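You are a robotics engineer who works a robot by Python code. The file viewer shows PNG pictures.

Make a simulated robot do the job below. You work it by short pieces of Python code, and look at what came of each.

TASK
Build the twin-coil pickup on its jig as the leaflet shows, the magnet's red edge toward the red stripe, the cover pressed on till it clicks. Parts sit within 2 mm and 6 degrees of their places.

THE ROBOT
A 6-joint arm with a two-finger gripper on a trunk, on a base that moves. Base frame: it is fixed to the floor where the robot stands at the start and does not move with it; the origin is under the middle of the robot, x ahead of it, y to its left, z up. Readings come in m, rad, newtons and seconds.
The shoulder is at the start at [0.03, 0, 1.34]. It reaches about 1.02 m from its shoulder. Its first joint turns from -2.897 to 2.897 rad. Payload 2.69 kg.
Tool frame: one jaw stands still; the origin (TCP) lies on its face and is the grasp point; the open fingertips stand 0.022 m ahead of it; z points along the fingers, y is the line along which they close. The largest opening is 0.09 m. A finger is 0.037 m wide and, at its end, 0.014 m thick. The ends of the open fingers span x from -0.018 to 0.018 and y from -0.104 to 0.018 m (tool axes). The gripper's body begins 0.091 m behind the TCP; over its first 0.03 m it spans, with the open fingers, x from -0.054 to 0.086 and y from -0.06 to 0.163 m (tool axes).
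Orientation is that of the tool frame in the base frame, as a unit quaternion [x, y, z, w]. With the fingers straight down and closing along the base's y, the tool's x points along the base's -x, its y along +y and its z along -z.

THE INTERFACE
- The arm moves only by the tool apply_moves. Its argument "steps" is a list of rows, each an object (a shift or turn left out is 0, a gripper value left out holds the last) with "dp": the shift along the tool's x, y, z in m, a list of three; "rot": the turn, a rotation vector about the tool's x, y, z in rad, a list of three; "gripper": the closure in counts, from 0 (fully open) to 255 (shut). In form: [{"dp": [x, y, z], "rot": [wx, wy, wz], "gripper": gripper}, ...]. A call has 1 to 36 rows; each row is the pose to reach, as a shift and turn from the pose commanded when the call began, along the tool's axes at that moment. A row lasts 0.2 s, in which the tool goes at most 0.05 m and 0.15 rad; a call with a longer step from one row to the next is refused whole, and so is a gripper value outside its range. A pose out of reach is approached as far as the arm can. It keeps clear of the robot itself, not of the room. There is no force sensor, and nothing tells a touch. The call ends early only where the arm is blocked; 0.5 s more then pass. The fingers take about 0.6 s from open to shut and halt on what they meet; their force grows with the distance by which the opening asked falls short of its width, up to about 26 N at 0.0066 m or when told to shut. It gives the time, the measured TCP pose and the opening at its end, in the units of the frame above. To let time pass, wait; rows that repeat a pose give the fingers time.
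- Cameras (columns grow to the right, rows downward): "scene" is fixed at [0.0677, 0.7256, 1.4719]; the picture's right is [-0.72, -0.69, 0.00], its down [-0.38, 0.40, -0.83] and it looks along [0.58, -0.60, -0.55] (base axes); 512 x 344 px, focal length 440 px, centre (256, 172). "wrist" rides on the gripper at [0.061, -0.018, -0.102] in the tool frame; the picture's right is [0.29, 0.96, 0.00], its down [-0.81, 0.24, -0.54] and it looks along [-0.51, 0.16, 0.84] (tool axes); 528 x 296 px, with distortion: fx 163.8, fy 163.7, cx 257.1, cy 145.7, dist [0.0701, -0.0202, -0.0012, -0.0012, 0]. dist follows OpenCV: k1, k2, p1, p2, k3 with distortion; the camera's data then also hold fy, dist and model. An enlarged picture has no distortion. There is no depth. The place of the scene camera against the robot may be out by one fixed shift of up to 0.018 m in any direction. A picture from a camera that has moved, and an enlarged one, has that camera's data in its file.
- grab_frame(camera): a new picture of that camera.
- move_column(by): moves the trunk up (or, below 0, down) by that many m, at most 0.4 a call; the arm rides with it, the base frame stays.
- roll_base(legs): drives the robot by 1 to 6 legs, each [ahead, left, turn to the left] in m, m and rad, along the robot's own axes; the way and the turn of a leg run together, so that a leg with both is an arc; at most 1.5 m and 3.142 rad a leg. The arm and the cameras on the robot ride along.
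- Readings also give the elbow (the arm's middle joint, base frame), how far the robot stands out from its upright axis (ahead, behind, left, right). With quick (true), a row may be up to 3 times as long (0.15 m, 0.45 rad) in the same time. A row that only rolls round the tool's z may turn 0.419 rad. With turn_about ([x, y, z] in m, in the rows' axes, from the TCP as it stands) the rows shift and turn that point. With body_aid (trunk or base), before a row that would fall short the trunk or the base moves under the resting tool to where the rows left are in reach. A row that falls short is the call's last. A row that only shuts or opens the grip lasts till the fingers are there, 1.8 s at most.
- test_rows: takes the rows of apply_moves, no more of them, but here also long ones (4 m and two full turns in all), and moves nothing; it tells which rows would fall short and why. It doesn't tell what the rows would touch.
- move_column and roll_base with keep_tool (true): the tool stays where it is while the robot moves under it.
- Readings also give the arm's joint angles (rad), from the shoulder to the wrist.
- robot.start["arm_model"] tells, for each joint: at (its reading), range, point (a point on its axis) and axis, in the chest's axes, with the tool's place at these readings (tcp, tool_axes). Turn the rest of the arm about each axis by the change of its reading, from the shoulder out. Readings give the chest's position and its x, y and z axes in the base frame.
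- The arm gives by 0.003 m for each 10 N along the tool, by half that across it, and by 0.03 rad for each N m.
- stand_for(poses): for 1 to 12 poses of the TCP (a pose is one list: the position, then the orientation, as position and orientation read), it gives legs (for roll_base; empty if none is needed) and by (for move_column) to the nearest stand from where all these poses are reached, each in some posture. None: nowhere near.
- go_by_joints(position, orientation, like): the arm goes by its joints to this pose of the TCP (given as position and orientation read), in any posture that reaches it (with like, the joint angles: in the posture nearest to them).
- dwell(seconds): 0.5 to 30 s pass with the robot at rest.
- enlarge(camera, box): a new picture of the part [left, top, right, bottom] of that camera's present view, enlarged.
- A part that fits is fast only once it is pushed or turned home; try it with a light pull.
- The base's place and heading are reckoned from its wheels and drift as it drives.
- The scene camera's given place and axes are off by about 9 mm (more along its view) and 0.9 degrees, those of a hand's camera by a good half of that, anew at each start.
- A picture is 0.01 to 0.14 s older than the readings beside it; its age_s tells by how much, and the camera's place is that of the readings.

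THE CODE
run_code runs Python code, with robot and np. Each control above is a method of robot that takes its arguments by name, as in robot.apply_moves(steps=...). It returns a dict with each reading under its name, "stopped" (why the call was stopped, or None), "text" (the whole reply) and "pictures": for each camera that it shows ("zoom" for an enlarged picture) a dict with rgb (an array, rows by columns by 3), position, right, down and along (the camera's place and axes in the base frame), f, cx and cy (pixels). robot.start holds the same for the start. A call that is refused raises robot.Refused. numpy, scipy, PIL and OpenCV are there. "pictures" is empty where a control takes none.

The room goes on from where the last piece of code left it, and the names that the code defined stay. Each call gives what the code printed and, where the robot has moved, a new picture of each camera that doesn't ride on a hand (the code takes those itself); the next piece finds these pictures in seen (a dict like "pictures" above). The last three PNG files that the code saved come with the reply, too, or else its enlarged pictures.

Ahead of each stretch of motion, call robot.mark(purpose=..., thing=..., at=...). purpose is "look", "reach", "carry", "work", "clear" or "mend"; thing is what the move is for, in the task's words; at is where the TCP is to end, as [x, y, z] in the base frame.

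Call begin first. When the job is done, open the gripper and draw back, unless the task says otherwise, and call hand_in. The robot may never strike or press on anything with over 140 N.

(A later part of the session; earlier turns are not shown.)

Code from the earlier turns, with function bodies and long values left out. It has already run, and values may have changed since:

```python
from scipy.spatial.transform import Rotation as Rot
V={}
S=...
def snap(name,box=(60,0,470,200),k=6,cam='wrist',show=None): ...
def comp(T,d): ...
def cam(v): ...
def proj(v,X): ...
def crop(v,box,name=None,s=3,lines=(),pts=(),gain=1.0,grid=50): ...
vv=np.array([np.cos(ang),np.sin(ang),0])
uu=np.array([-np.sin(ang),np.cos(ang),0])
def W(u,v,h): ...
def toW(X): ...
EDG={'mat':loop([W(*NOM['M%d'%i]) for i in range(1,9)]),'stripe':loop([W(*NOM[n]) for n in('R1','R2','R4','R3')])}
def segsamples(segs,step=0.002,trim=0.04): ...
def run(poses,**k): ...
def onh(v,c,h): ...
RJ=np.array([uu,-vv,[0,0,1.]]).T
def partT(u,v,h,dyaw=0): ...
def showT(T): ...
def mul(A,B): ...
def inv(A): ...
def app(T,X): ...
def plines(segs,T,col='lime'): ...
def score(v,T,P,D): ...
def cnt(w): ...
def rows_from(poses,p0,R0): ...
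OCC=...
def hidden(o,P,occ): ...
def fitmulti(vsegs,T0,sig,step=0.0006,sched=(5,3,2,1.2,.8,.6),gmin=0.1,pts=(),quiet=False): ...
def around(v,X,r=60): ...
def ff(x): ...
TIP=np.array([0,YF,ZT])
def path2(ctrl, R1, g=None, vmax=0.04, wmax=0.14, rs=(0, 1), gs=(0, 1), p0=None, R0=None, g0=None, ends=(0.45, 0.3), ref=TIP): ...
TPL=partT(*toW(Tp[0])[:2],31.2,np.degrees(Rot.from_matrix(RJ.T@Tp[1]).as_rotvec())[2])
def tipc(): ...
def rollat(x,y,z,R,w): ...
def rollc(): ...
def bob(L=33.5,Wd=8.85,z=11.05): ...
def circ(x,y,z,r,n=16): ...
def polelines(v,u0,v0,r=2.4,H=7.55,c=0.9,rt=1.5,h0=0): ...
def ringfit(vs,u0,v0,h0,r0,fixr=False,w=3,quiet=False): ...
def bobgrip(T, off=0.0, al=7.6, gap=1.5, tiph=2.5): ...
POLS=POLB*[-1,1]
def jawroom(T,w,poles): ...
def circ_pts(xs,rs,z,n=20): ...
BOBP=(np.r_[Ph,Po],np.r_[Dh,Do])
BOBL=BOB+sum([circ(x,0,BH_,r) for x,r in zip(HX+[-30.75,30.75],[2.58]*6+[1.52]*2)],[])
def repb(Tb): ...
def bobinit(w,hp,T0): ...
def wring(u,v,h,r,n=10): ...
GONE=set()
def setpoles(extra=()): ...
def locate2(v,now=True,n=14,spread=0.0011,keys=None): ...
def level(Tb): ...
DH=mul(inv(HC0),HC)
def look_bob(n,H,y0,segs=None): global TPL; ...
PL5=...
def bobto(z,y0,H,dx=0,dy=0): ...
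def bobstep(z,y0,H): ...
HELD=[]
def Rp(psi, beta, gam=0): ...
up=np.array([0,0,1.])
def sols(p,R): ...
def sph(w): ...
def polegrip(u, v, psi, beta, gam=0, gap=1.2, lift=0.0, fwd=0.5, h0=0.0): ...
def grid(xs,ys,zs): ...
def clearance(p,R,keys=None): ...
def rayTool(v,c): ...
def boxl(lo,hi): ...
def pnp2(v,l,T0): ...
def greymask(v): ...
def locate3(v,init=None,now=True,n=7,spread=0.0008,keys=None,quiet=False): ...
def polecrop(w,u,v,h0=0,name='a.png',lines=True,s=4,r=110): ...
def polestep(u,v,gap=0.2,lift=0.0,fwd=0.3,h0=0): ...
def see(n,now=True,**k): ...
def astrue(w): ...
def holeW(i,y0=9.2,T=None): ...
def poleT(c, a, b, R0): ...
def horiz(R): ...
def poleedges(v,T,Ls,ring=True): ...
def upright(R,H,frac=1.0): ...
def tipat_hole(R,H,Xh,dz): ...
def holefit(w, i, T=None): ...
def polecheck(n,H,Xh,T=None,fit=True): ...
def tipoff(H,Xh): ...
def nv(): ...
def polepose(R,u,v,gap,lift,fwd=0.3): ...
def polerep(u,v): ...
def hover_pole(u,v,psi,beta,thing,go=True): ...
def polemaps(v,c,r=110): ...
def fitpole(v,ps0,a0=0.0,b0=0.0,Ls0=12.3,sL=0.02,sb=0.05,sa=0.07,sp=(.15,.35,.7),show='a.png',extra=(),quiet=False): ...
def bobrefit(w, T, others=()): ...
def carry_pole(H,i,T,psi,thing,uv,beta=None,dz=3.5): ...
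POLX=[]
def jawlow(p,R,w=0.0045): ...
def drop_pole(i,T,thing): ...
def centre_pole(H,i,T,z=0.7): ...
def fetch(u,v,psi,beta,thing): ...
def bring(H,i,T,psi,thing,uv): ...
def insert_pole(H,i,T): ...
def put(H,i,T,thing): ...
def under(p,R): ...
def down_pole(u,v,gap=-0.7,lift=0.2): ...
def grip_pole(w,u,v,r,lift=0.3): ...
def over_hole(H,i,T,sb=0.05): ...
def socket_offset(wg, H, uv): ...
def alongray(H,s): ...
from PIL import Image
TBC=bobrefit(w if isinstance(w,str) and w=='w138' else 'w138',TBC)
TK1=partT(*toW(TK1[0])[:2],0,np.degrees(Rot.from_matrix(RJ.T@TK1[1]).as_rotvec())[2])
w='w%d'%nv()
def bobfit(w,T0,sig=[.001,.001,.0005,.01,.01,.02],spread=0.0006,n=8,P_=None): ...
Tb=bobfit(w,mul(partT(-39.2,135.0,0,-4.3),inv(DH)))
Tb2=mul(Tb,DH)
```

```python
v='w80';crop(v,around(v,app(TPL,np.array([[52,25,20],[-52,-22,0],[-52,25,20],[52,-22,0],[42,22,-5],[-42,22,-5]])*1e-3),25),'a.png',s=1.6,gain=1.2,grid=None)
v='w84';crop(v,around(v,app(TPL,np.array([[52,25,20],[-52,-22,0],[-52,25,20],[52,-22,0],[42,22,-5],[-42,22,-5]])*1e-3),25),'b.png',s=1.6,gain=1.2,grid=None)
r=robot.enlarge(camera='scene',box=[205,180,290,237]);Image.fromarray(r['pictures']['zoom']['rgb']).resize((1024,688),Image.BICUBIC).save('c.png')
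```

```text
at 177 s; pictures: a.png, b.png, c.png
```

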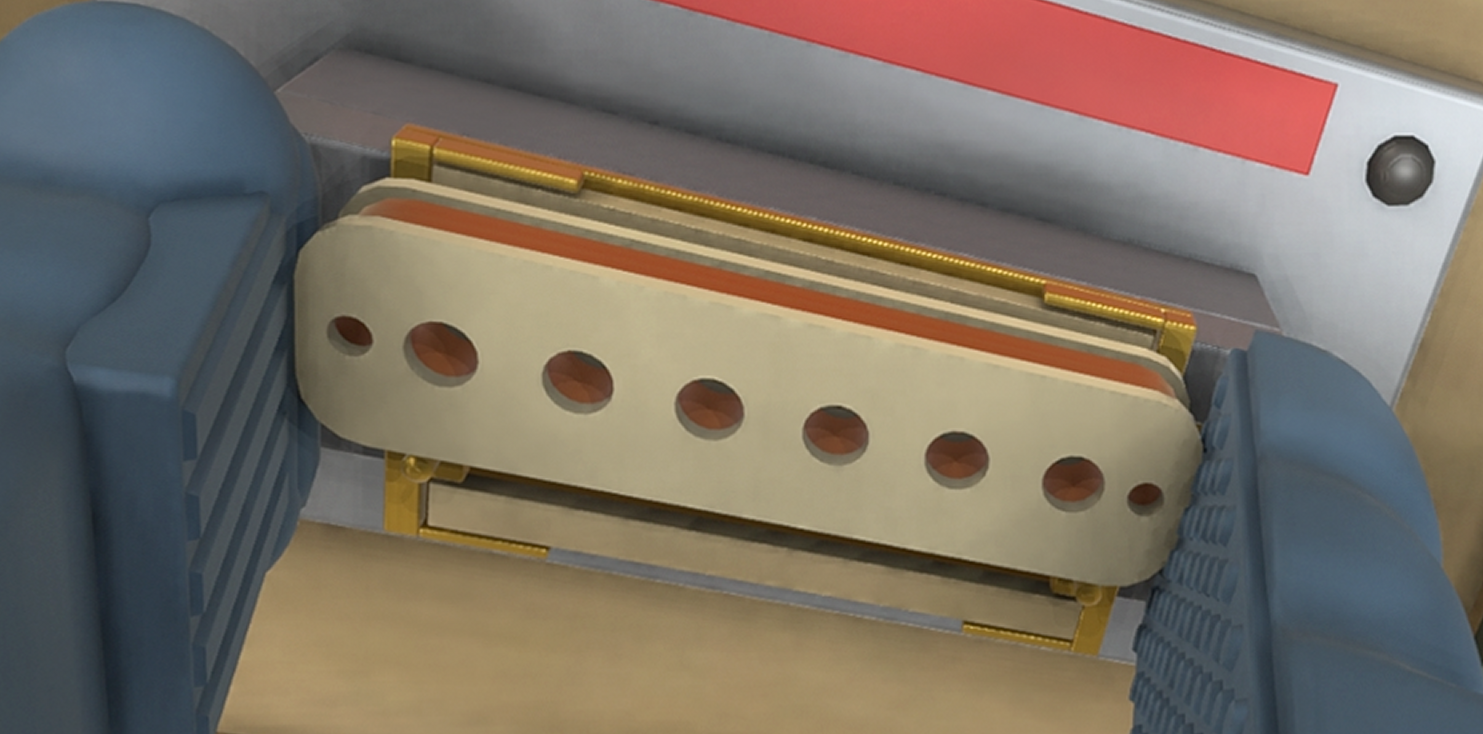

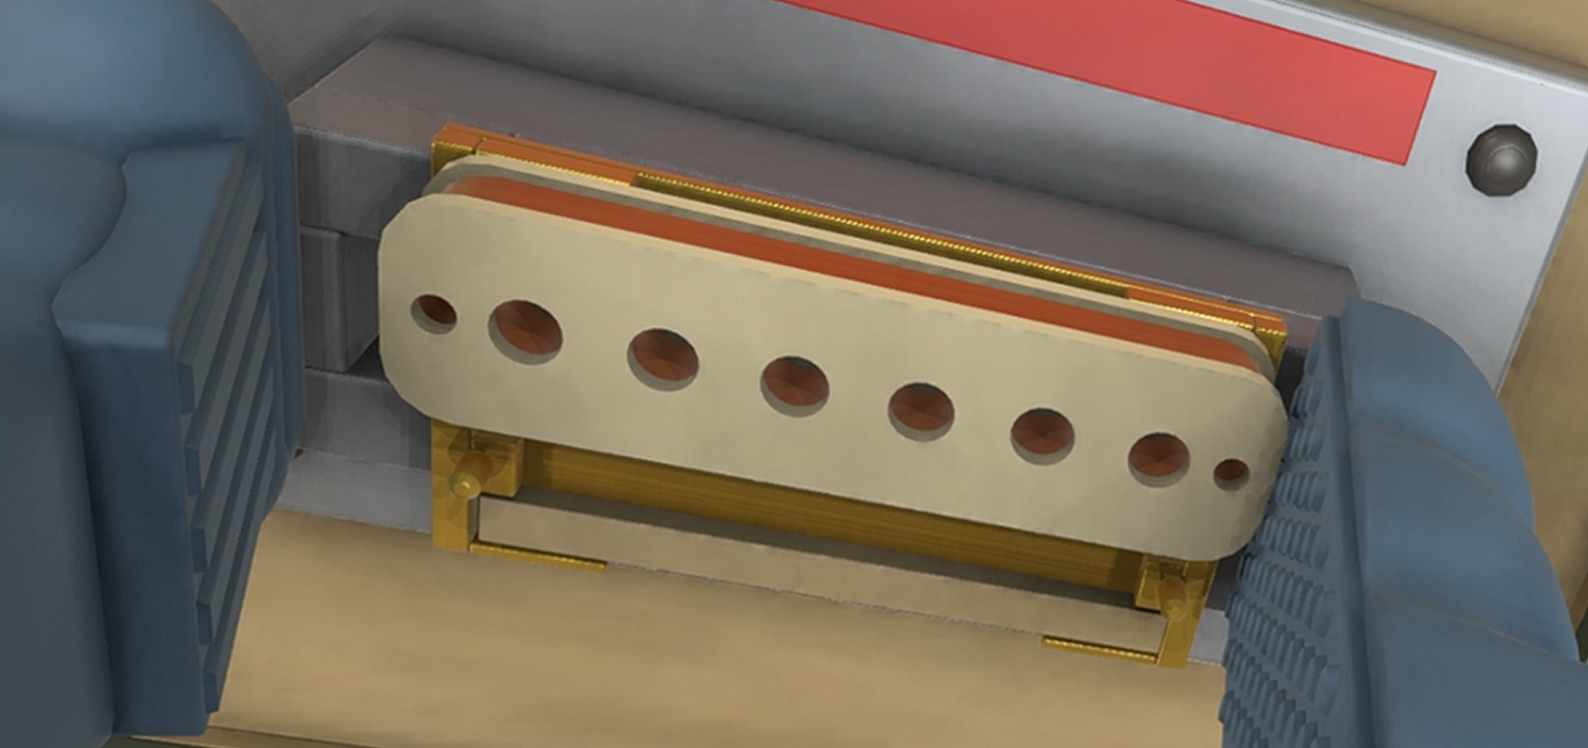

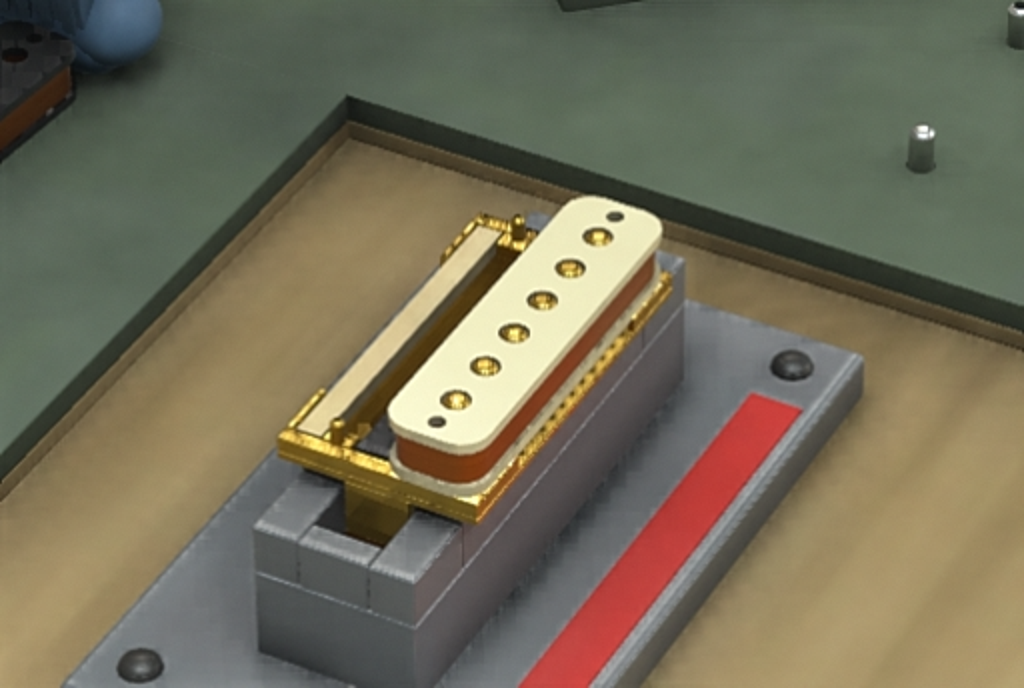

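```python
TK3=partT(*toW(Tb2[0])[:2],0.1,-4.31);Hk=mul(inv((S['p'],S['R'])),TK3)
HELD[:]=[(Hk,np.array([-35,-9.6,-.3]),np.array([35,9.6,11.5]))]
TPL=partT(*(toW(TBC[0])[:2]+[0,9.2]),31.2,0.0);print(showT(TPL))
ph,Rh=bobto(8.0,-9.2,Hk,dy=-3.0)
ps=path2([S['p']+up*0.05,ph+up*0.014+vv*0.04,ph],Rh,vmax=0.032,ends=(0.3,0.2),rs=(0.15,0.8))
for p,R,g in ps: print(np.round(toW(mul((p,R),Hk)[0]),1))
print(robot.test_rows(steps=rows_from(ps,S['p'],S['R']))['text'])
robot.mark(purpose='carry',thing='black bobbin',at=[float(x) for x in bobto(0,-9.2,Hk)[0]])
run(ps);w='w%d'%nv();snap(w,(40,0,440,200));locate3(w,n=10)
Tb=bobfit(w,mul(mul((S['p'],S['R']),Hk),inv(DH)),n=4);Tb2=mul(Tb,DH);Hk2=repb(Tb2)
crop(w,around(w,app(TPL,np.array([[52,25,20],[-52,-26,0],[-52,25,20],[52,-26,0],[42,22,-5],[-42,22,-5],[-40,-26,25],[40,-26,25]])*1e-3),25),'a.png',s=1.4,gain=1.3,grid=None,lines=plines(BOBL,Tb)+plines(BOBL,mul(TBC,inv(DH))))
```

```text
uvh [-0.12 -0.93 31.2 ] roll(+v side down) 0.00 pitch(+u end down) 0.00 yaw 0.00
[-38.9 134.3   9.1]
[-31.8 118.1  32.4]
[-21.7  93.1  44. ]
[-11.8  65.8  48.5]
[-3.7 37.5 47.9]
[-0.4 17.  44.2]
[-0.1 11.3 42.4]
every row is in reach
t 179.0 rows 7 tip [34.55 16.56 47.04] yaw 106.54 read-aim mm [0.8 0.6 3.4] deg [0.08 0.13 0.17] w 0.0679 g 66 stopped None
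   {'n': 1252, 'inl': 1227, 'med': 0.11, 'sd': array([0.03, 0.03, 0.01, 0.14, 0.1 , 0.1 ])} vs reading [ 0.9 -1.2 -0.7  1.5  0.4 -1. ]
w142 tip [33.93 15.86 47.86] yaw 106.54 true-aim uvh [-0.63 -0.7   0.82] deg [0.02 0.03 0.  ]
score 137.034 uvh [-0.56 10.54 42.92] roll(+v side down) 1.39 pitch(+u end down) -0.02 yaw 0.02
top ends in tool [[5.08, 0.82, 15.99], [5.15, -67.56, 6.8]] tip h 44.95 roll h now/closed 52.36 52.56
at 179 s; pictures: scene, a.png
```

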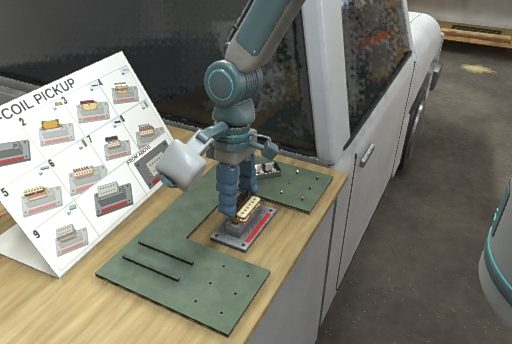

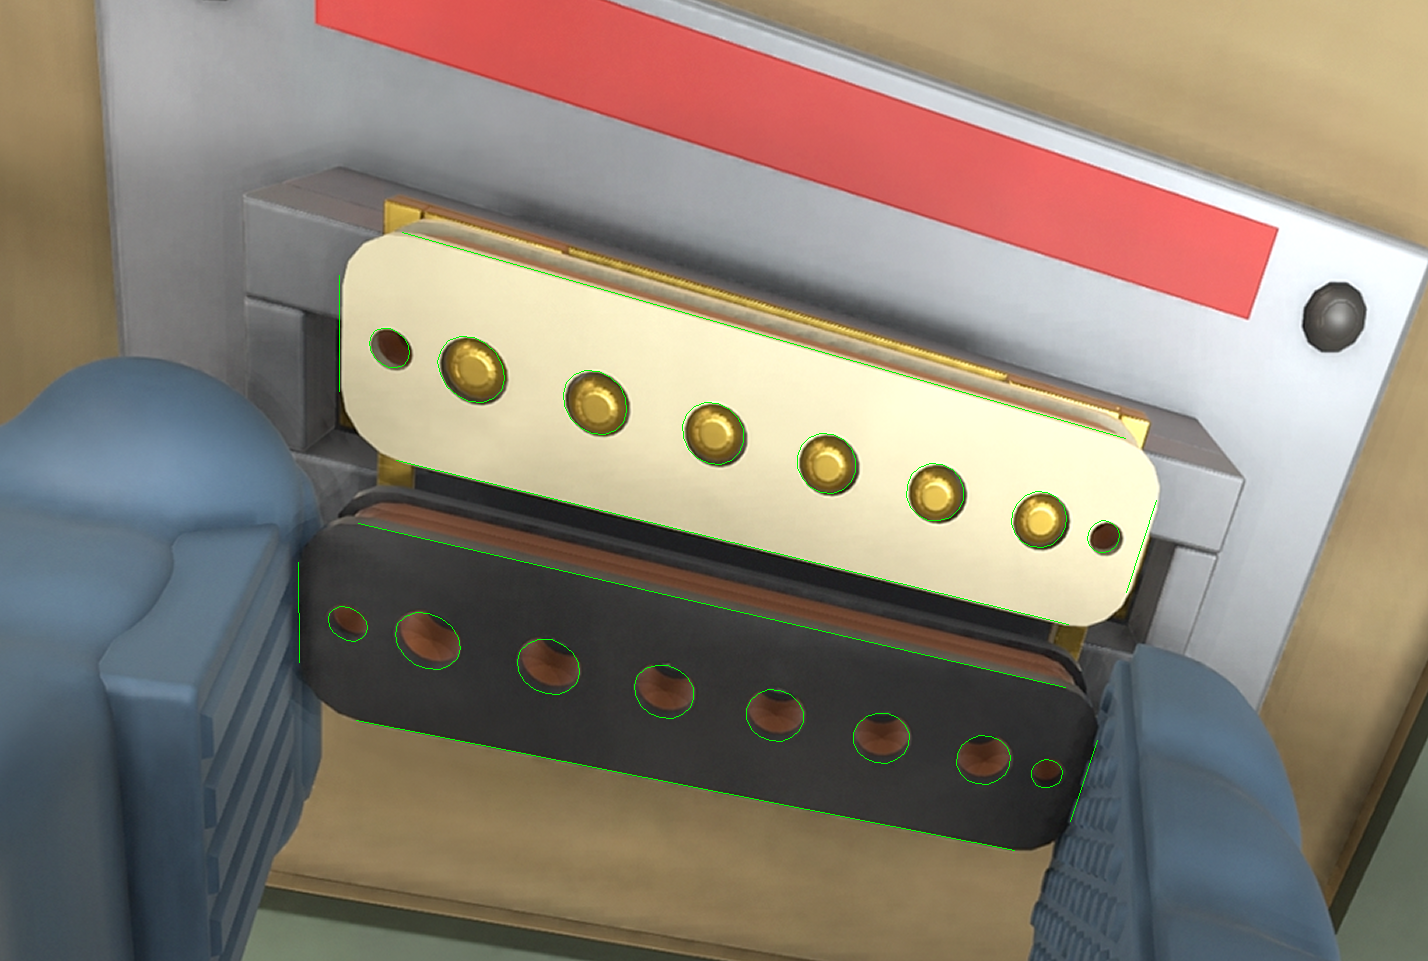

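```python
BB=(np.array([-34.6,-9.1,-.1]),np.array([34.6,9.1,11.2]))
def look_blk(w,H,new=True):
    global TPL,TBC
    if new: snap(w,(40,0,440,200));locate3(w,n=7,quiet=True)
    Tt=(V[w]['p'],V[w]['R'])
    T=mul(bobfit(w,mul(mul(Tt,H),inv(DH)),n=3,spread=0.0003),DH)
    Tc=mul(fitmulti([(w,BOBP)],mul(TBC,inv(DH)),[.001,.001,.0003,.005,.005,.01],sched=(2,1.2,.8,.6)),DH);TBC=Tc
    P,D=segsamples(PL5,0.0004);k=~hidden(cam(w)[0],app(TPL,P),[(T,)+BB,(Tc,)+BB])
    Tp=fitmulti([(w,(P[k],D[k]))],TPL,[.002,.002,.00005,.001,.001,.02],sched=(3,2,1.2,.8,.6));TPL=partT(*toW(Tp[0])[:2],31.2,np.degrees(Rot.from_matrix(RJ.T@Tp[1]).as_rotvec())[2])
    for nm,Tx,y0 in(('cream',Tc,9.2),('black',T,-9.2)):
        E=mul(inv(TPL),Tx);print(nm,'pin holes off',np.round(app(E,np.array([[30.75,0,0],[-30.75,0,0]])*1e-3)*1e3-[[30.75,y0,3.2],[-30.75,y0,3.2]],2).tolist(),'tilt',np.round(np.degrees(Rot.from_matrix(E[1]).as_rotvec()),2))
    crop(w,around(w,app(TPL,np.array([[45,22,15],[-45,-22,0],[-45,22,15],[45,-22,0],[38,20,-5],[-38,20,-5],[-38,-22,22],[38,-22,22]])*1e-3),15),'a.png',s=1.7,gain=1.4,grid=None,lines=plines(BOBL,mul(T,inv(DH)))+plines(BOBL,mul(TBC,inv(DH))),pts=app(TPL,P[k][::6]))
    return T
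Tk=look_blk('w142',Hk2,new=False)
```

```text
score 137.067 uvh [-0.56 10.53 42.92] roll(+v side down) 1.43 pitch(+u end down) 0.02 yaw 0.00
  part uvh [  0.11 -10.26  34.76] roll(+v side down) 1.17 pitch(+u end down) 0.13 yaw -0.05 [('w142', 332, 332, 0.15)]
  part uvh [-0.03 -1.02 31.2 ] roll(+v side down) 0.01 pitch(+u end down) -0.00 yaw 0.76 [('w142', 214, 112, 0.9)]
cream pin holes off [[0.24, -0.56, 0.24], [0.24, 0.3, 0.48]] tilt [ 0.31  0.22 -0.8 ]
black pin holes off [[-0.71, -2.91, 8.46], [-0.7, -2.1, 8.58]] tilt [ 0.57  0.11 -0.75]
at 179 s; pictures: a.png
```

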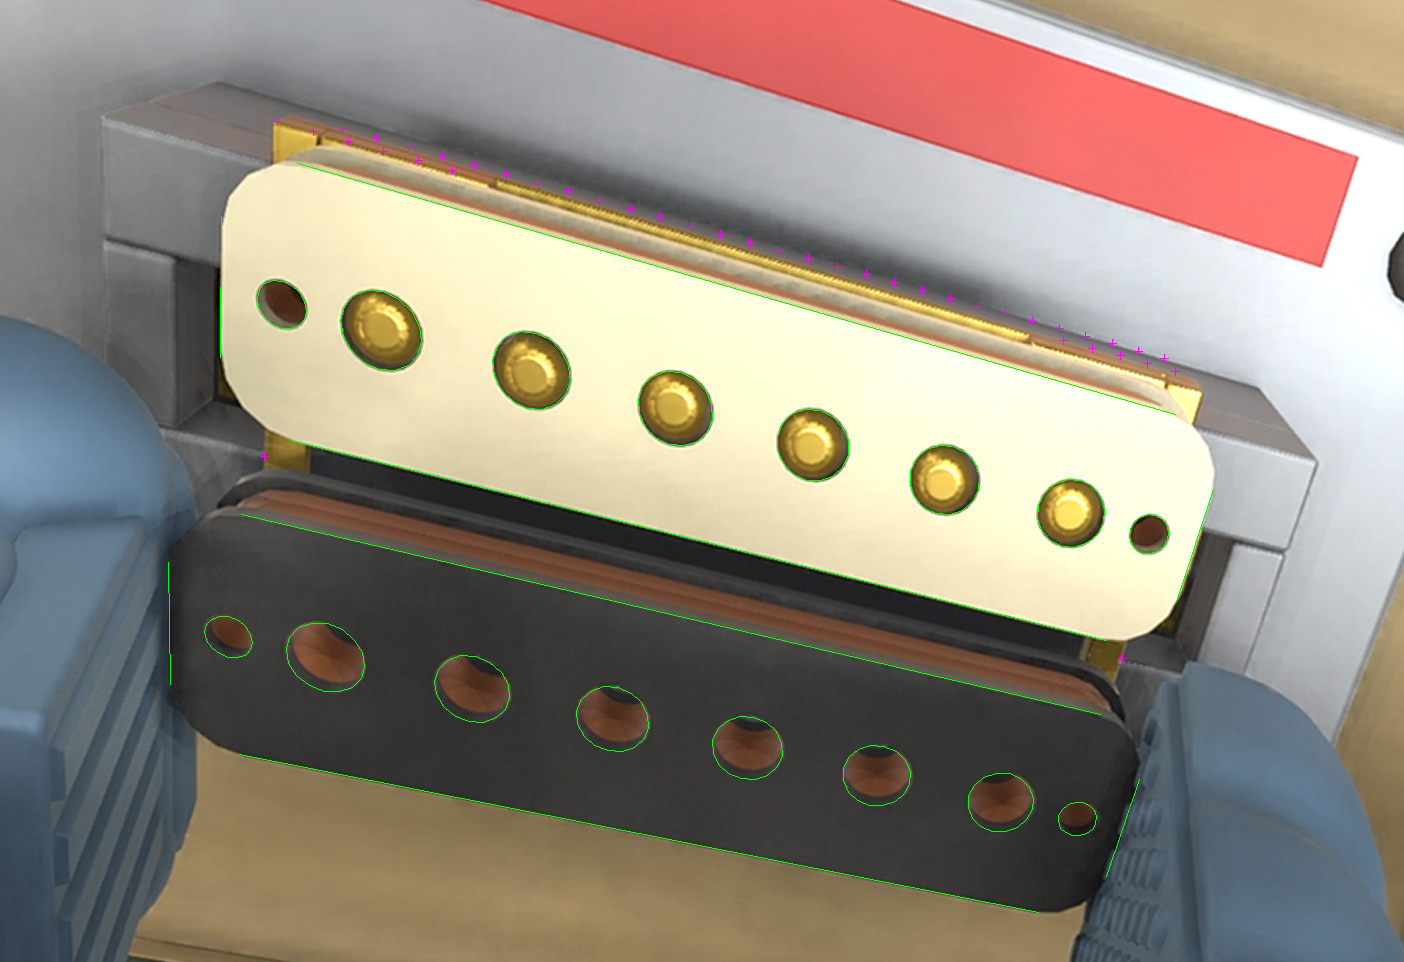

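```python
w='w142'
bx=around(w,app(TPL,np.array([[45,22,15],[-45,-22,0],[-45,22,15],[45,-22,0],[38,20,-5],[-38,20,-5],[-38,-22,22],[38,-22,22]])*1e-3),15);l,t=round(bx[0]),round(bx[1])
for c in[(275,122),(1202,393),(264,465),(1121,668)]: print(c,onh(w,np.array(c)/1.7+[l,t],34.2))
def platefit(w,T0,occ,n=7):
    P,D=segsamples(PL5,0.0004);best=None
    for dv in np.linspace(-0.6,0.6,n):
        T1=(T0[0]+vv*dv*1e-3,T0[1]);k=~hidden(cam(w)[0],app(T1,P),occ)
        Tp=fitmulti([(w,(P[k],D[k]))],T1,[.001,.001,.00005,.001,.001,.01],sched=(1.5,1.2,.8,.6),quiet=True);s=score(w,mul(inv(Tp),cam(w)),P[k],D[k])
        if best is None or s>best[0]: best=(s,Tp,k)
    print('plate',round(float(best[0]),1),showT(best[1]));Tp=best[1];return partT(*toW(Tp[0])[:2],31.2,np.degrees(Rot.from_matrix(RJ.T@Tp[1]).as_rotvec())[2]),P[best[2]]
Tp,PP=platefit(w,partT(0,-0.4,31.2,0),[(Tk,)+BB,(TBC,)+BB])
crop(w,around(w,app(Tp,np.array([[-36,19,3],[-18,19,0],[-36,-6,3]])*1e-3),25),'a.png',s=3,gain=1.2,grid=None,pts=app(Tp,PP[::3]))
crop(w,around(w,app(Tp,np.array([[36,19,3],[18,19,0],[36,-6,3]])*1e-3),25),'b.png',s=3,gain=1.2,grid=None,pts=app(Tp,PP[::3]))
```

```text
(275, 122) [-34.3938 -19.0259  34.2   ]
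(1202, 393) [ 34.2725 -18.9396  34.2   ]
(264, 465) [-34.5501   5.1142  34.2   ]
(1121, 668) [34.6146  4.8254 34.2   ]
plate 125.3 uvh [ 0.01 -0.43 31.21] roll(+v side down) 0.01 pitch(+u end down) 0.00 yaw 0.00
at 179 s; pictures: a.png, b.png
```

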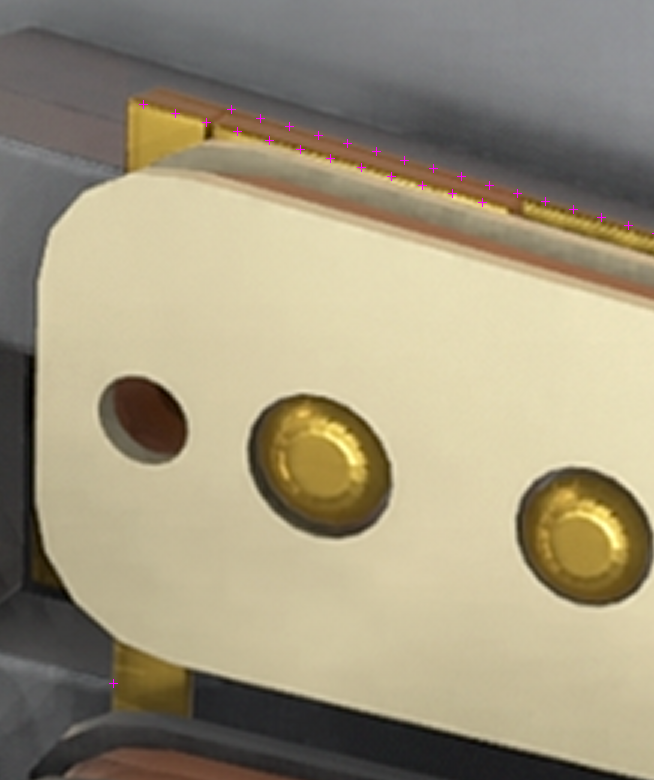

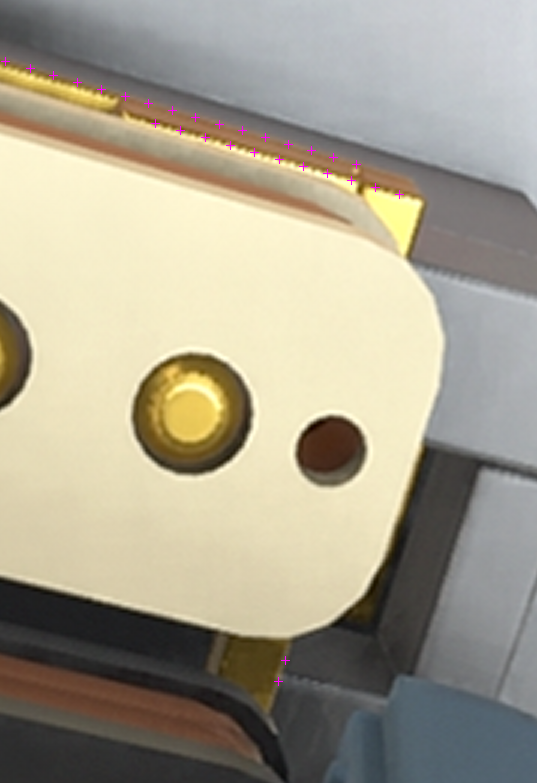

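```python
TPL=Tp
def look_blk(w,H,new=True):
    global TPL,TBC
    if new: snap(w,(40,0,440,200));locate3(w,n=7,quiet=True)
    Tt=(V[w]['p'],V[w]['R'])
    T=mul(bobfit(w,mul(mul(Tt,H),inv(DH)),n=3,spread=0.0003),DH)
    Tc=mul(fitmulti([(w,BOBP)],mul(TBC,inv(DH)),[.001,.001,.0003,.005,.005,.01],sched=(2,1.2,.8,.6)),DH);TBC=Tc
    TPL,PP=platefit(w,TPL,[(T,)+BB,(Tc,)+BB],n=5)
    for nm,Tx,y0 in(('cream',Tc,9.2),('black',T,-9.2)):
        E=mul(inv(TPL),Tx);print(nm,'pin holes off',np.round(app(E,np.array([[30.75,0,0],[-30.75,0,0]])*1e-3)*1e3-[[30.75,y0,3.2],[-30.75,y0,3.2]],2).tolist(),'tilt',np.round(np.degrees(Rot.from_matrix(E[1]).as_rotvec()),2))
    crop(w,around(w,app(TPL,np.array([[45,22,15],[-45,-22,0],[-45,22,15],[45,-22,0],[38,20,-5],[-38,20,-5],[-38,-22,22],[38,-22,22]])*1e-3),15),'a.png',s=1.5,gain=1.4,grid=None,lines=plines(BOBL,mul(T,inv(DH)))+plines(BOBL,mul(TBC,inv(DH))),pts=app(TPL,PP[::6]))
    return T
Hk=mul(inv((S['p'],S['R'])),level(Tk));HELD[:]=[(Hk,np.array([-35,-9.6,-.3]),np.array([35,9.6,11.5]))]
run([(bobstep(5.0,-9.2,Hk),S['R'],None)])
Tk=look_blk('w%d'%nv(),Hk)
```

```text
t 179.5 rows 1 tip [34.49 13.82 44.34] yaw 106.54 read-aim mm [3.3 1.  2.3] deg [0.06 0.11 0.17] w 0.0679 g 66 stopped None
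w143 tip [34.24 14.74 44.51] yaw 106.52 true-aim uvh [-0.25  0.91  0.17] deg [ 0.1  -0.01 -0.01]
score 136.641 uvh [-0.24  9.41 39.57] roll(+v side down) 1.45 pitch(+u end down) 0.03 yaw -0.01
  part uvh [  0.11 -10.29  34.78] roll(+v side down) 1.29 pitch(+u end down) 0.10 yaw -0.04 [('w143', 332, 332, 0.12)]
plate 121.0 uvh [ 0.01 -0.43 31.2 ] roll(+v side down) 0.01 pitch(+u end down) 0.00 yaw -0.01
cream pin holes off [[0.09, 0.48, 0.27], [0.09, 0.51, 0.48]] tilt [ 0.43  0.19 -0.03]
black pin holes off [[-0.27, -0.81, 5.1], [-0.27, -0.81, 5.24]] tilt [ 0.59  0.12 -0.01]
at 180 s; pictures: scene, a.png
```

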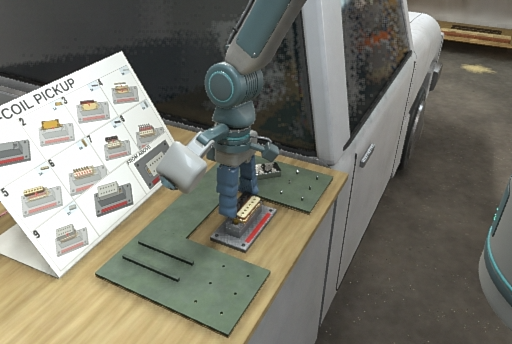

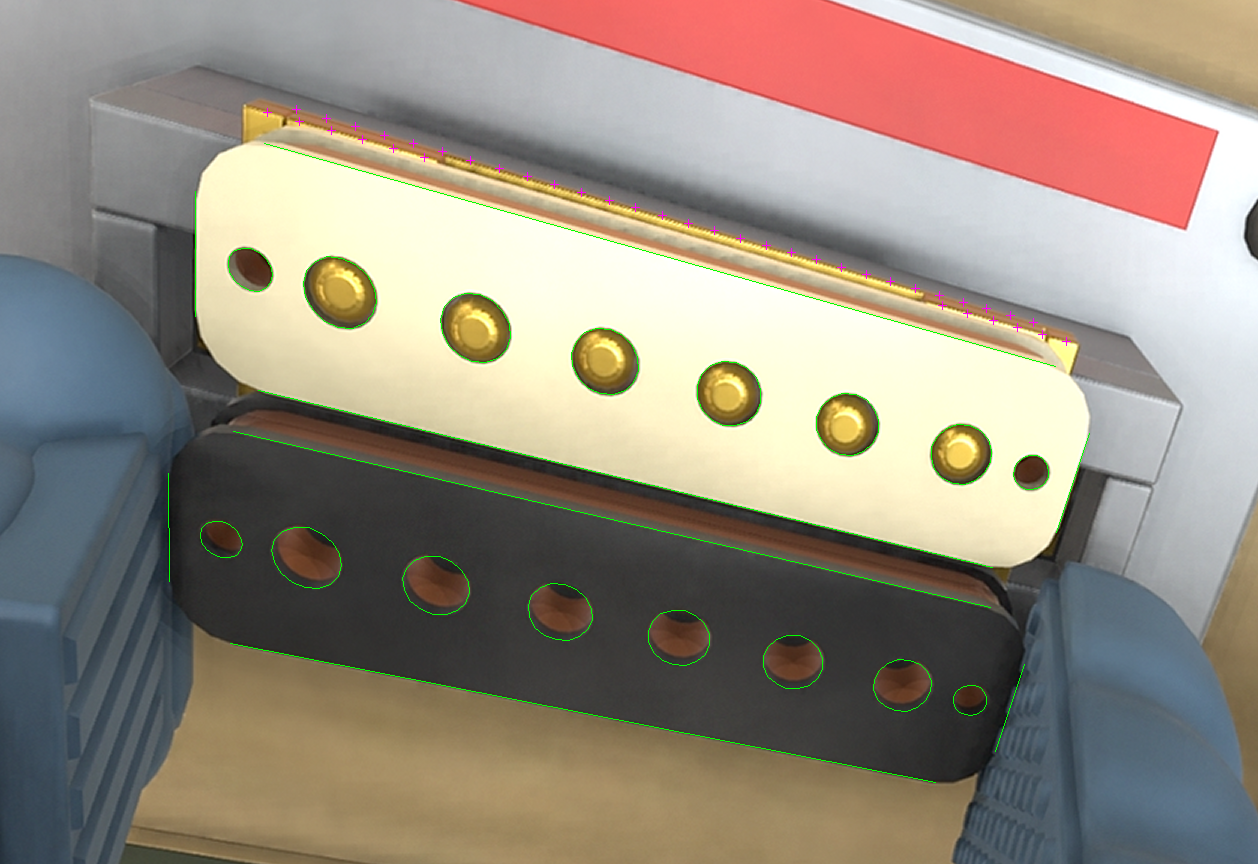

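```python
Hk=mul(inv((S['p'],S['R'])),level(Tk))
run([(bobstep(4.3,-9.15,Hk),S['R'],None)])
Tk=look_blk('w%d'%nv(),Hk)
```

```text
t 180.0 rows 1 tip [34.48 13.76 43.64] yaw 106.52 read-aim mm [0.1 1.2 1.4] deg [-0.02 -0.    0.18] w 0.0679 g 66 stopped None
w144 tip [35.16 14.36 43.55] yaw 106.52 true-aim uvh [ 0.68  0.6  -0.09] deg [-0. -0. -0.]
score 136.658 uvh [ 0.68  9.05 38.6 ] roll(+v side down) 1.42 pitch(+u end down) 0.00 yaw -0.00
  part uvh [  0.11 -10.3   34.8 ] roll(+v side down) 1.30 pitch(+u end down) 0.10 yaw -0.04 [('w144', 332, 332, 0.13)]
plate 120.9 uvh [ 0.01 -0.44 31.2 ] roll(+v side down) 0.01 pitch(+u end down) 0.00 yaw 0.00
cream pin holes off [[0.09, 0.48, 0.3], [0.09, 0.51, 0.5]] tilt [ 0.44  0.19 -0.03]
black pin holes off [[0.65, -0.46, 4.15], [0.65, -0.46, 4.25]] tilt [ 0.56  0.09 -0.  ]
at 180 s; pictures: scene, a.png
```

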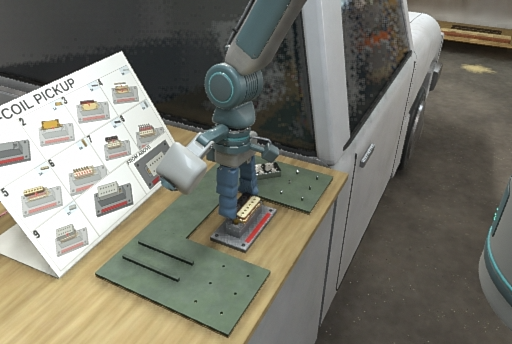

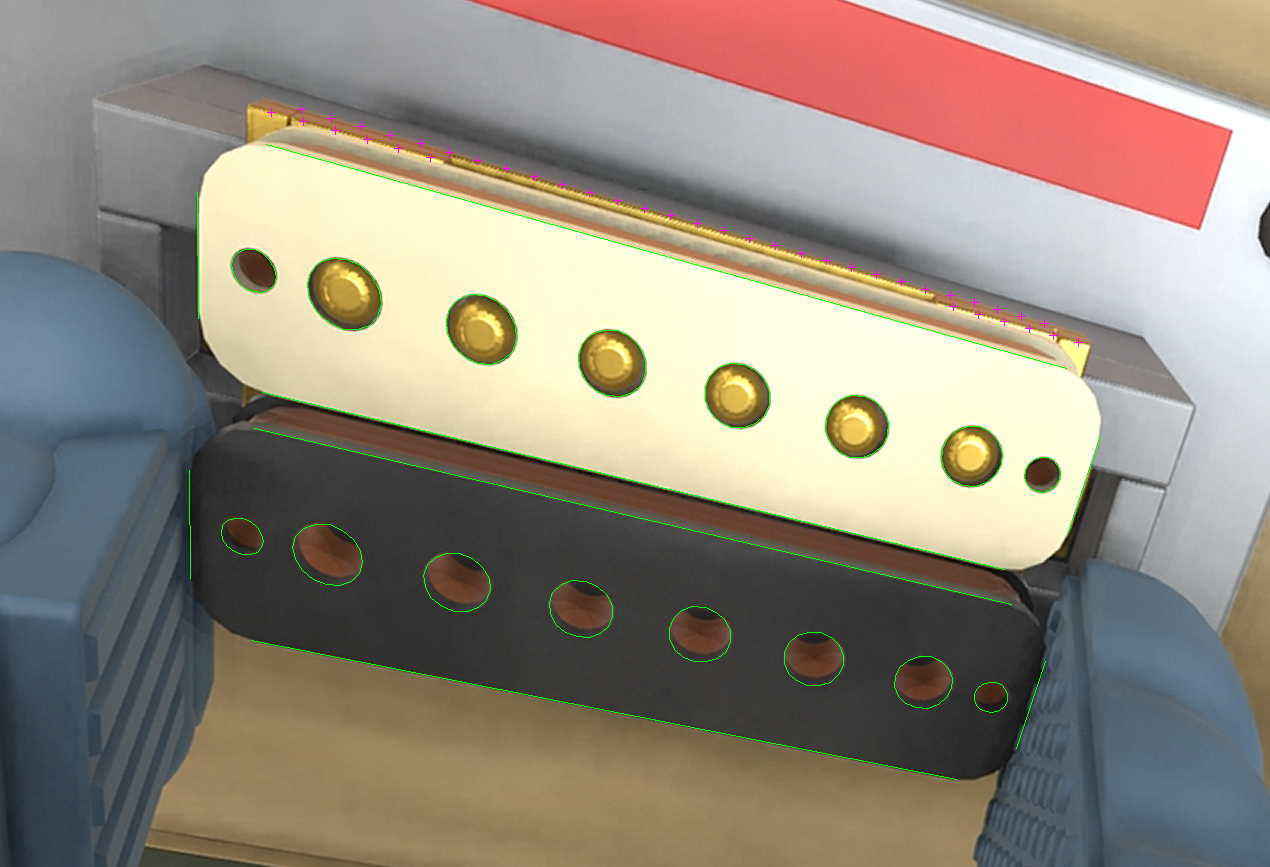

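```python
Hk=mul(inv((S['p'],S['R'])),level(Tk))
pa=bobstep(3.0,-9.15,Hk)
run([(pa,S['R'],None)])
Tk=look_blk('w%d'%nv(),Hk)
```

```text
t 180.6 rows 1 tip [34.49 13.75 42.36] yaw 106.52 read-aim mm [0.4 0.5 3.2] deg [-0.02 -0.    0.18] w 0.0679 g 66 stopped None
w145 tip [34.68 13.31 43.13] yaw 106.57 true-aim uvh [ 0.19 -0.44  0.78] deg [-0.08 -0.03  0.04]
score 135.927 uvh [ 0.21  8.04 38.17] roll(+v side down) 1.37 pitch(+u end down) 0.06 yaw 0.02
  part uvh [  0.13 -10.34  34.77] roll(+v side down) 1.39 pitch(+u end down) 0.08 yaw -0.03 [('w145', 332, 332, 0.12)]
plate 121.0 uvh [ 0.01 -0.45 31.2 ] roll(+v side down) 0.01 pitch(+u end down) 0.00 yaw 0.01
cream pin holes off [[0.11, 0.5, 0.27], [0.11, 0.54, 0.46]] tilt [ 0.53  0.18 -0.04]
black pin holes off [[0.18, 0.55, 3.69], [0.18, 0.54, 3.85]] tilt [0.51 0.15 0.01]
at 181 s; pictures: scene, a.png
```

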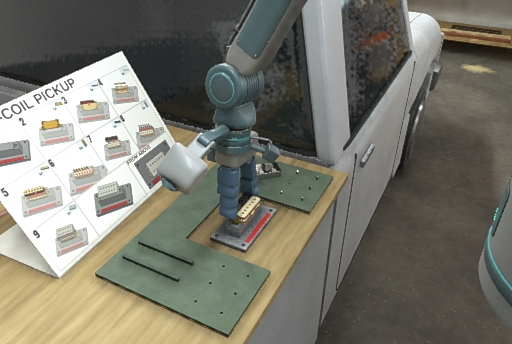

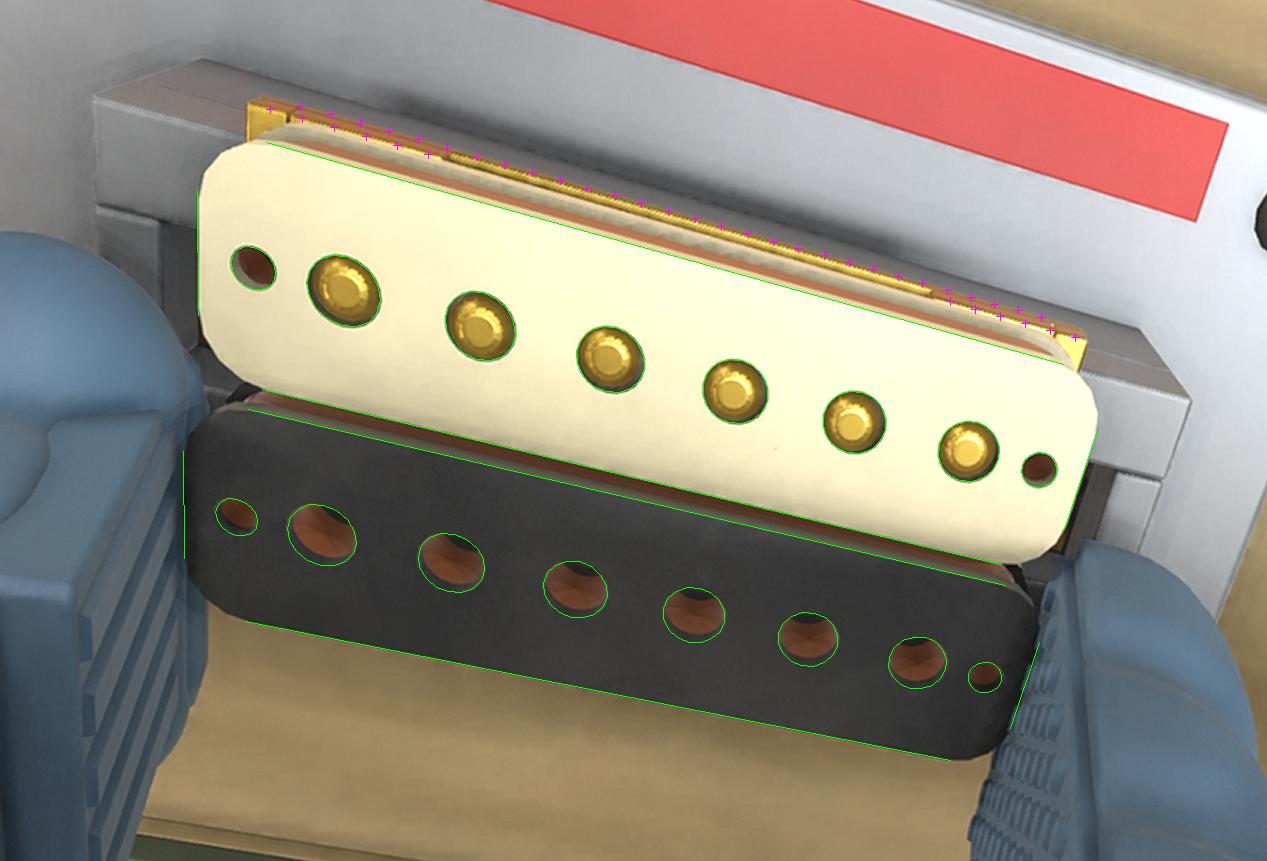

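```python
Hk=mul(inv((S['p'],S['R'])),level(Tk))
pa=S['p']-up*0.0029+vv*0.0003
run([(pa,S['R'],None)])
Tk=look_blk('w%d'%nv(),Hk);repb(Tk);print(S['w'])
```

```text
t 181.1 rows 1 tip [34.68 13.61 40.23] yaw 106.57 read-aim mm [ 2.2 -0.4  0.9] deg [-0.03  0.2   0.15] w 0.0679 g 66 stopped None
w146 tip [34.45 13.44 40.14] yaw 106.56 true-aim uvh [-0.23 -0.18 -0.09] deg [ 0.06 -0.02  0.  ]
score 128.061 uvh [-0.02  7.93 36.02] roll(+v side down) -0.47 pitch(+u end down) 0.06 yaw 0.01
  part uvh [ -0.33 -10.39  34.77] roll(+v side down) 1.13 pitch(+u end down) 0.11 yaw -0.05 [('w146', 332, 331, 0.12)]
plate 121.0 uvh [ 0.01 -0.52 31.2 ] roll(+v side down) 0.01 pitch(+u end down) 0.00 yaw 0.01
cream pin holes off [[-0.35, 0.47, 0.26], [-0.35, 0.53, 0.48]] tilt [ 0.27  0.21 -0.06]
black pin holes off [[-0.05, 0.57, 1.54], [-0.05, 0.58, 1.71]] tilt [-1.33  0.16 -0.  ]
top ends in tool [[5.62, 0.95, 15.25], [5.74, -67.43, 6.02]] tip h 37.23 roll h now/closed 44.72 44.93
0.0679
at 181 s; pictures: scene, a.png
```

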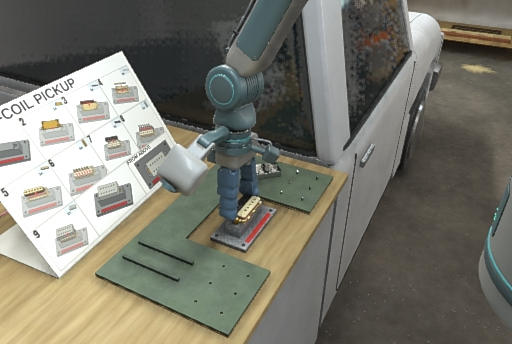

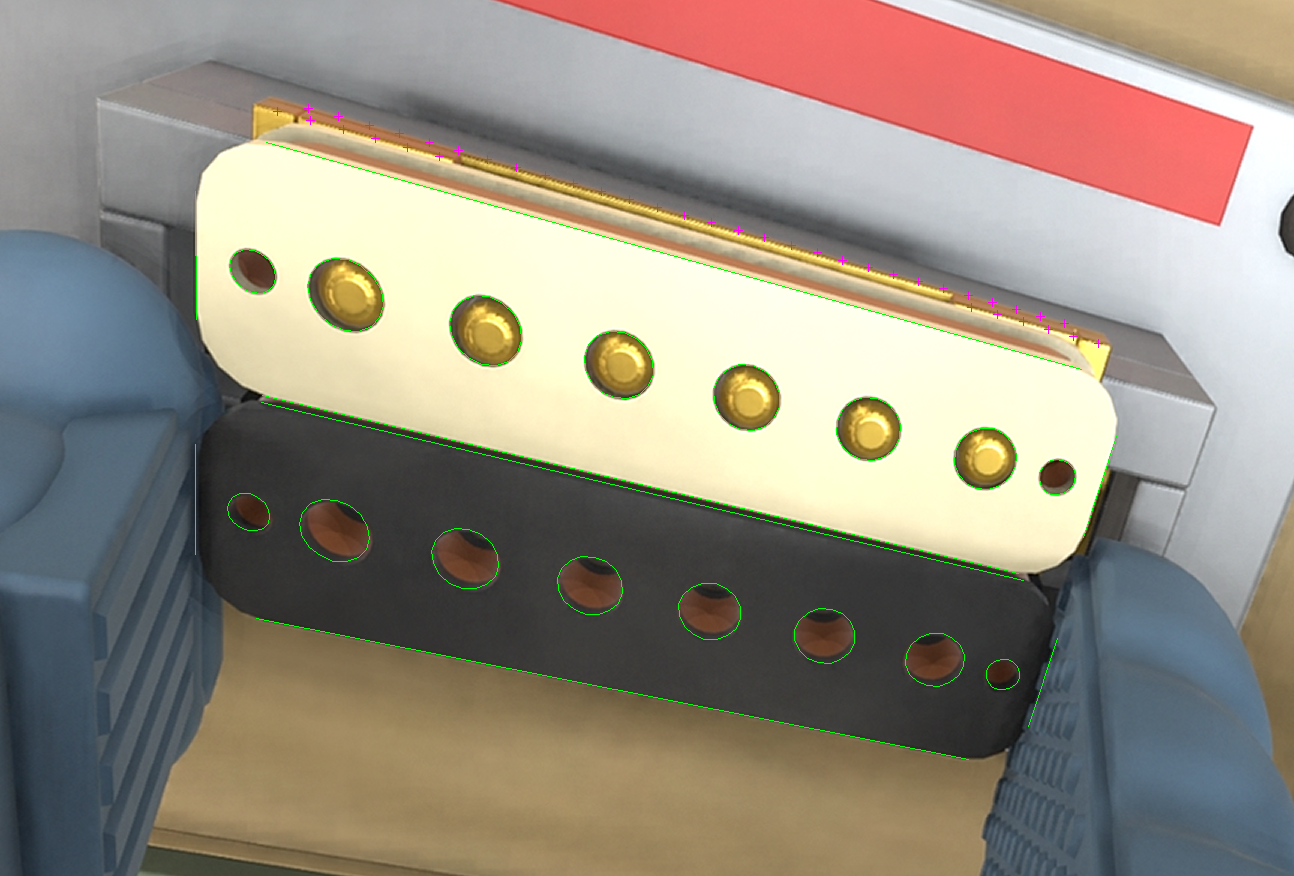

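```python
robot.mark(purpose='clear',thing='black bobbin',at=[float(x) for x in S['p']+uu*0.001])
Tk0=mul((S['p'],S['R']),Hk)
run([(S['p']-up*0.0003+uu*0.0002,S['R'],66),(S['p']-up*0.0003+uu*0.0012,S['R'],cnt(0.076))])
HELD[:]=[];OCC['bob2']=(TPL,np.array([-34.5,-18.2,3.]),np.array([34.5,0,14.2]))
Hk=mul(inv((S['p'],S['R'])),partT(*toW(Tk0[0])[:2],34.7,0))
Tk=look_blk('w%d'%nv(),Hk)
```

```text
t 182.0 rows 2 tip [35.65 13.44 39.84] yaw 106.56 read-aim mm [1.2 0.7 0.8] deg [0.01 0.14 0.15] w 0.0763 g 39 stopped None
w147 tip [35.97 13.86 38.62] yaw 106.52 true-aim uvh [ 0.32  0.42 -1.22] deg [ 0.11 -0.01 -0.03]
score 141.401 uvh [ 0.16  8.59 34.43] roll(+v side down) 1.43 pitch(+u end down) 0.25 yaw -0.17
  part uvh [ -0.29 -10.28  34.77] roll(+v side down) 1.19 pitch(+u end down) 0.13 yaw -0.05 [('w147', 332, 332, 0.12)]
plate 121.0 uvh [ 0.01 -0.44 31.2 ] roll(+v side down) 0.01 pitch(+u end down) 0.00 yaw 0.01
cream pin holes off [[-0.31, 0.44, 0.25], [-0.31, 0.51, 0.49]] tilt [ 0.33  0.23 -0.06]
black pin holes off [[0.13, -0.09, -0.15], [0.13, 0.1, 0.22]] tilt [ 0.56  0.34 -0.18]
at 182 s; pictures: scene, a.png
```

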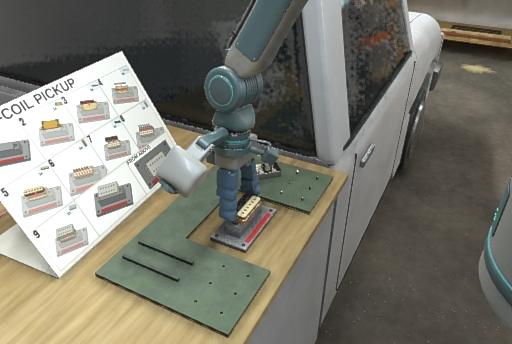

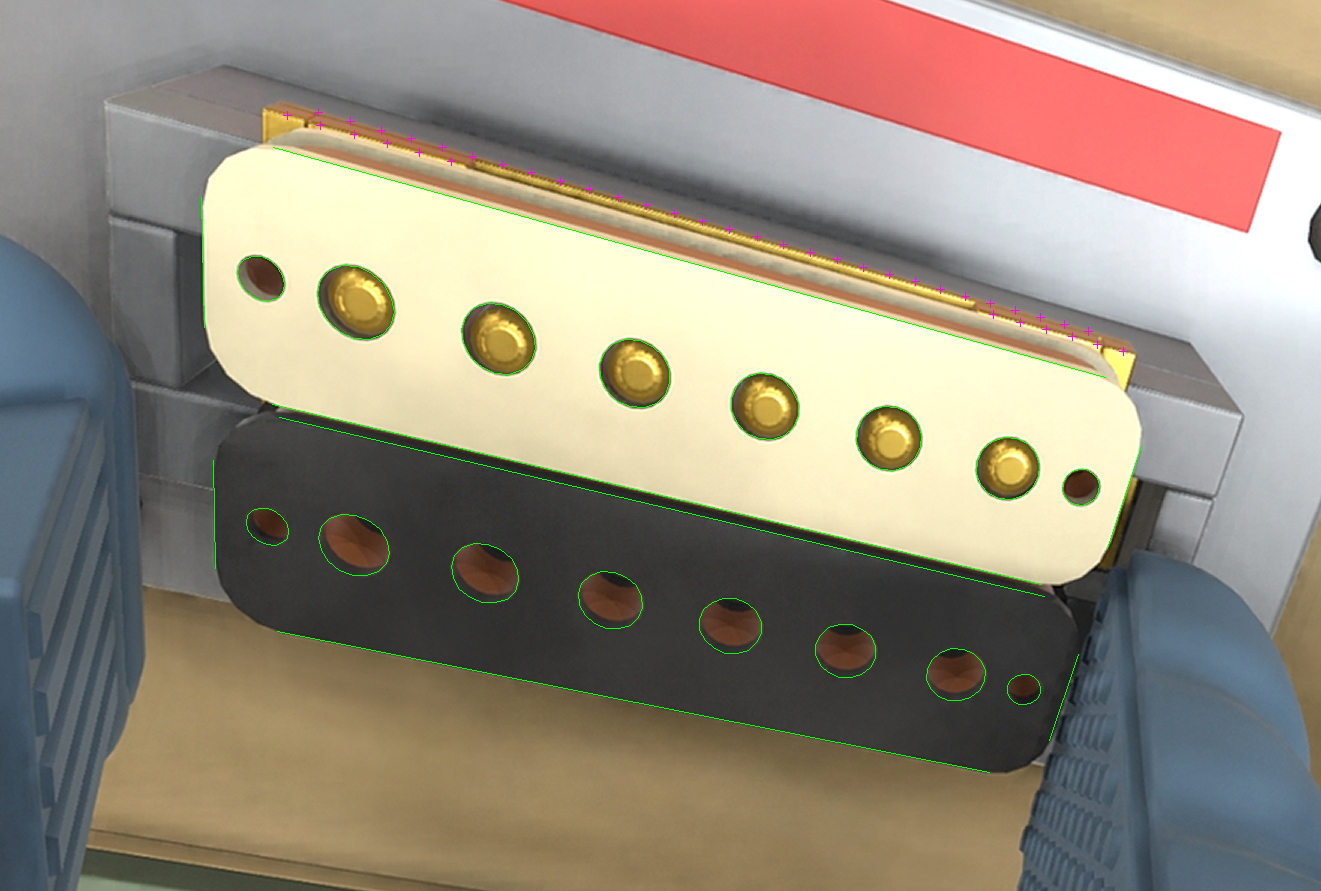

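```python
TBK=partT(*toW(Tk[0])[:2],34.5,-0.17); print(POLS,POLX,GONE)
def polelines(u,v):
    th=np.linspace(0,2*np.pi,25);return [(np.array([W(u+2.425*np.cos(t),v+2.425*np.sin(t),h) for t in th]),'lime') for h in(0,7.4)]
ims=[]
for vw in['w138','w135','w1','w29']:
    row=[]
    for u,v in POLS:
        try:
            q=proj(vw,W(u,v,4));H_,W_=V[vw]['rgb'].shape[:2]
            im=crop(vw,(q[0]-35,q[1]-35,q[0]+35,q[1]+35),None,s=3,gain=1.3,grid=None,lines=polelines(u,v))
        except Exception as e: im=Image.new('RGB',(210,210))
        row.append(np.array(im.resize((210,210))))
    ims.append(np.hstack(row))
Image.fromarray(np.vstack(ims)).save('a.png')
```

```text
[[-125.  -25.]
 [-170.  -25.]
 [-215.  -25.]
 [-125.  -75.]
 [-170.  -75.]
 [-215.  -75.]] [] {(170.0, -25.0), (215.0, -25.0), (125.0, -75.0), (170.0, -75.0), (215.0, -75.0), (125.0, -25.0)}
at 182 s; pictures: a.png
```

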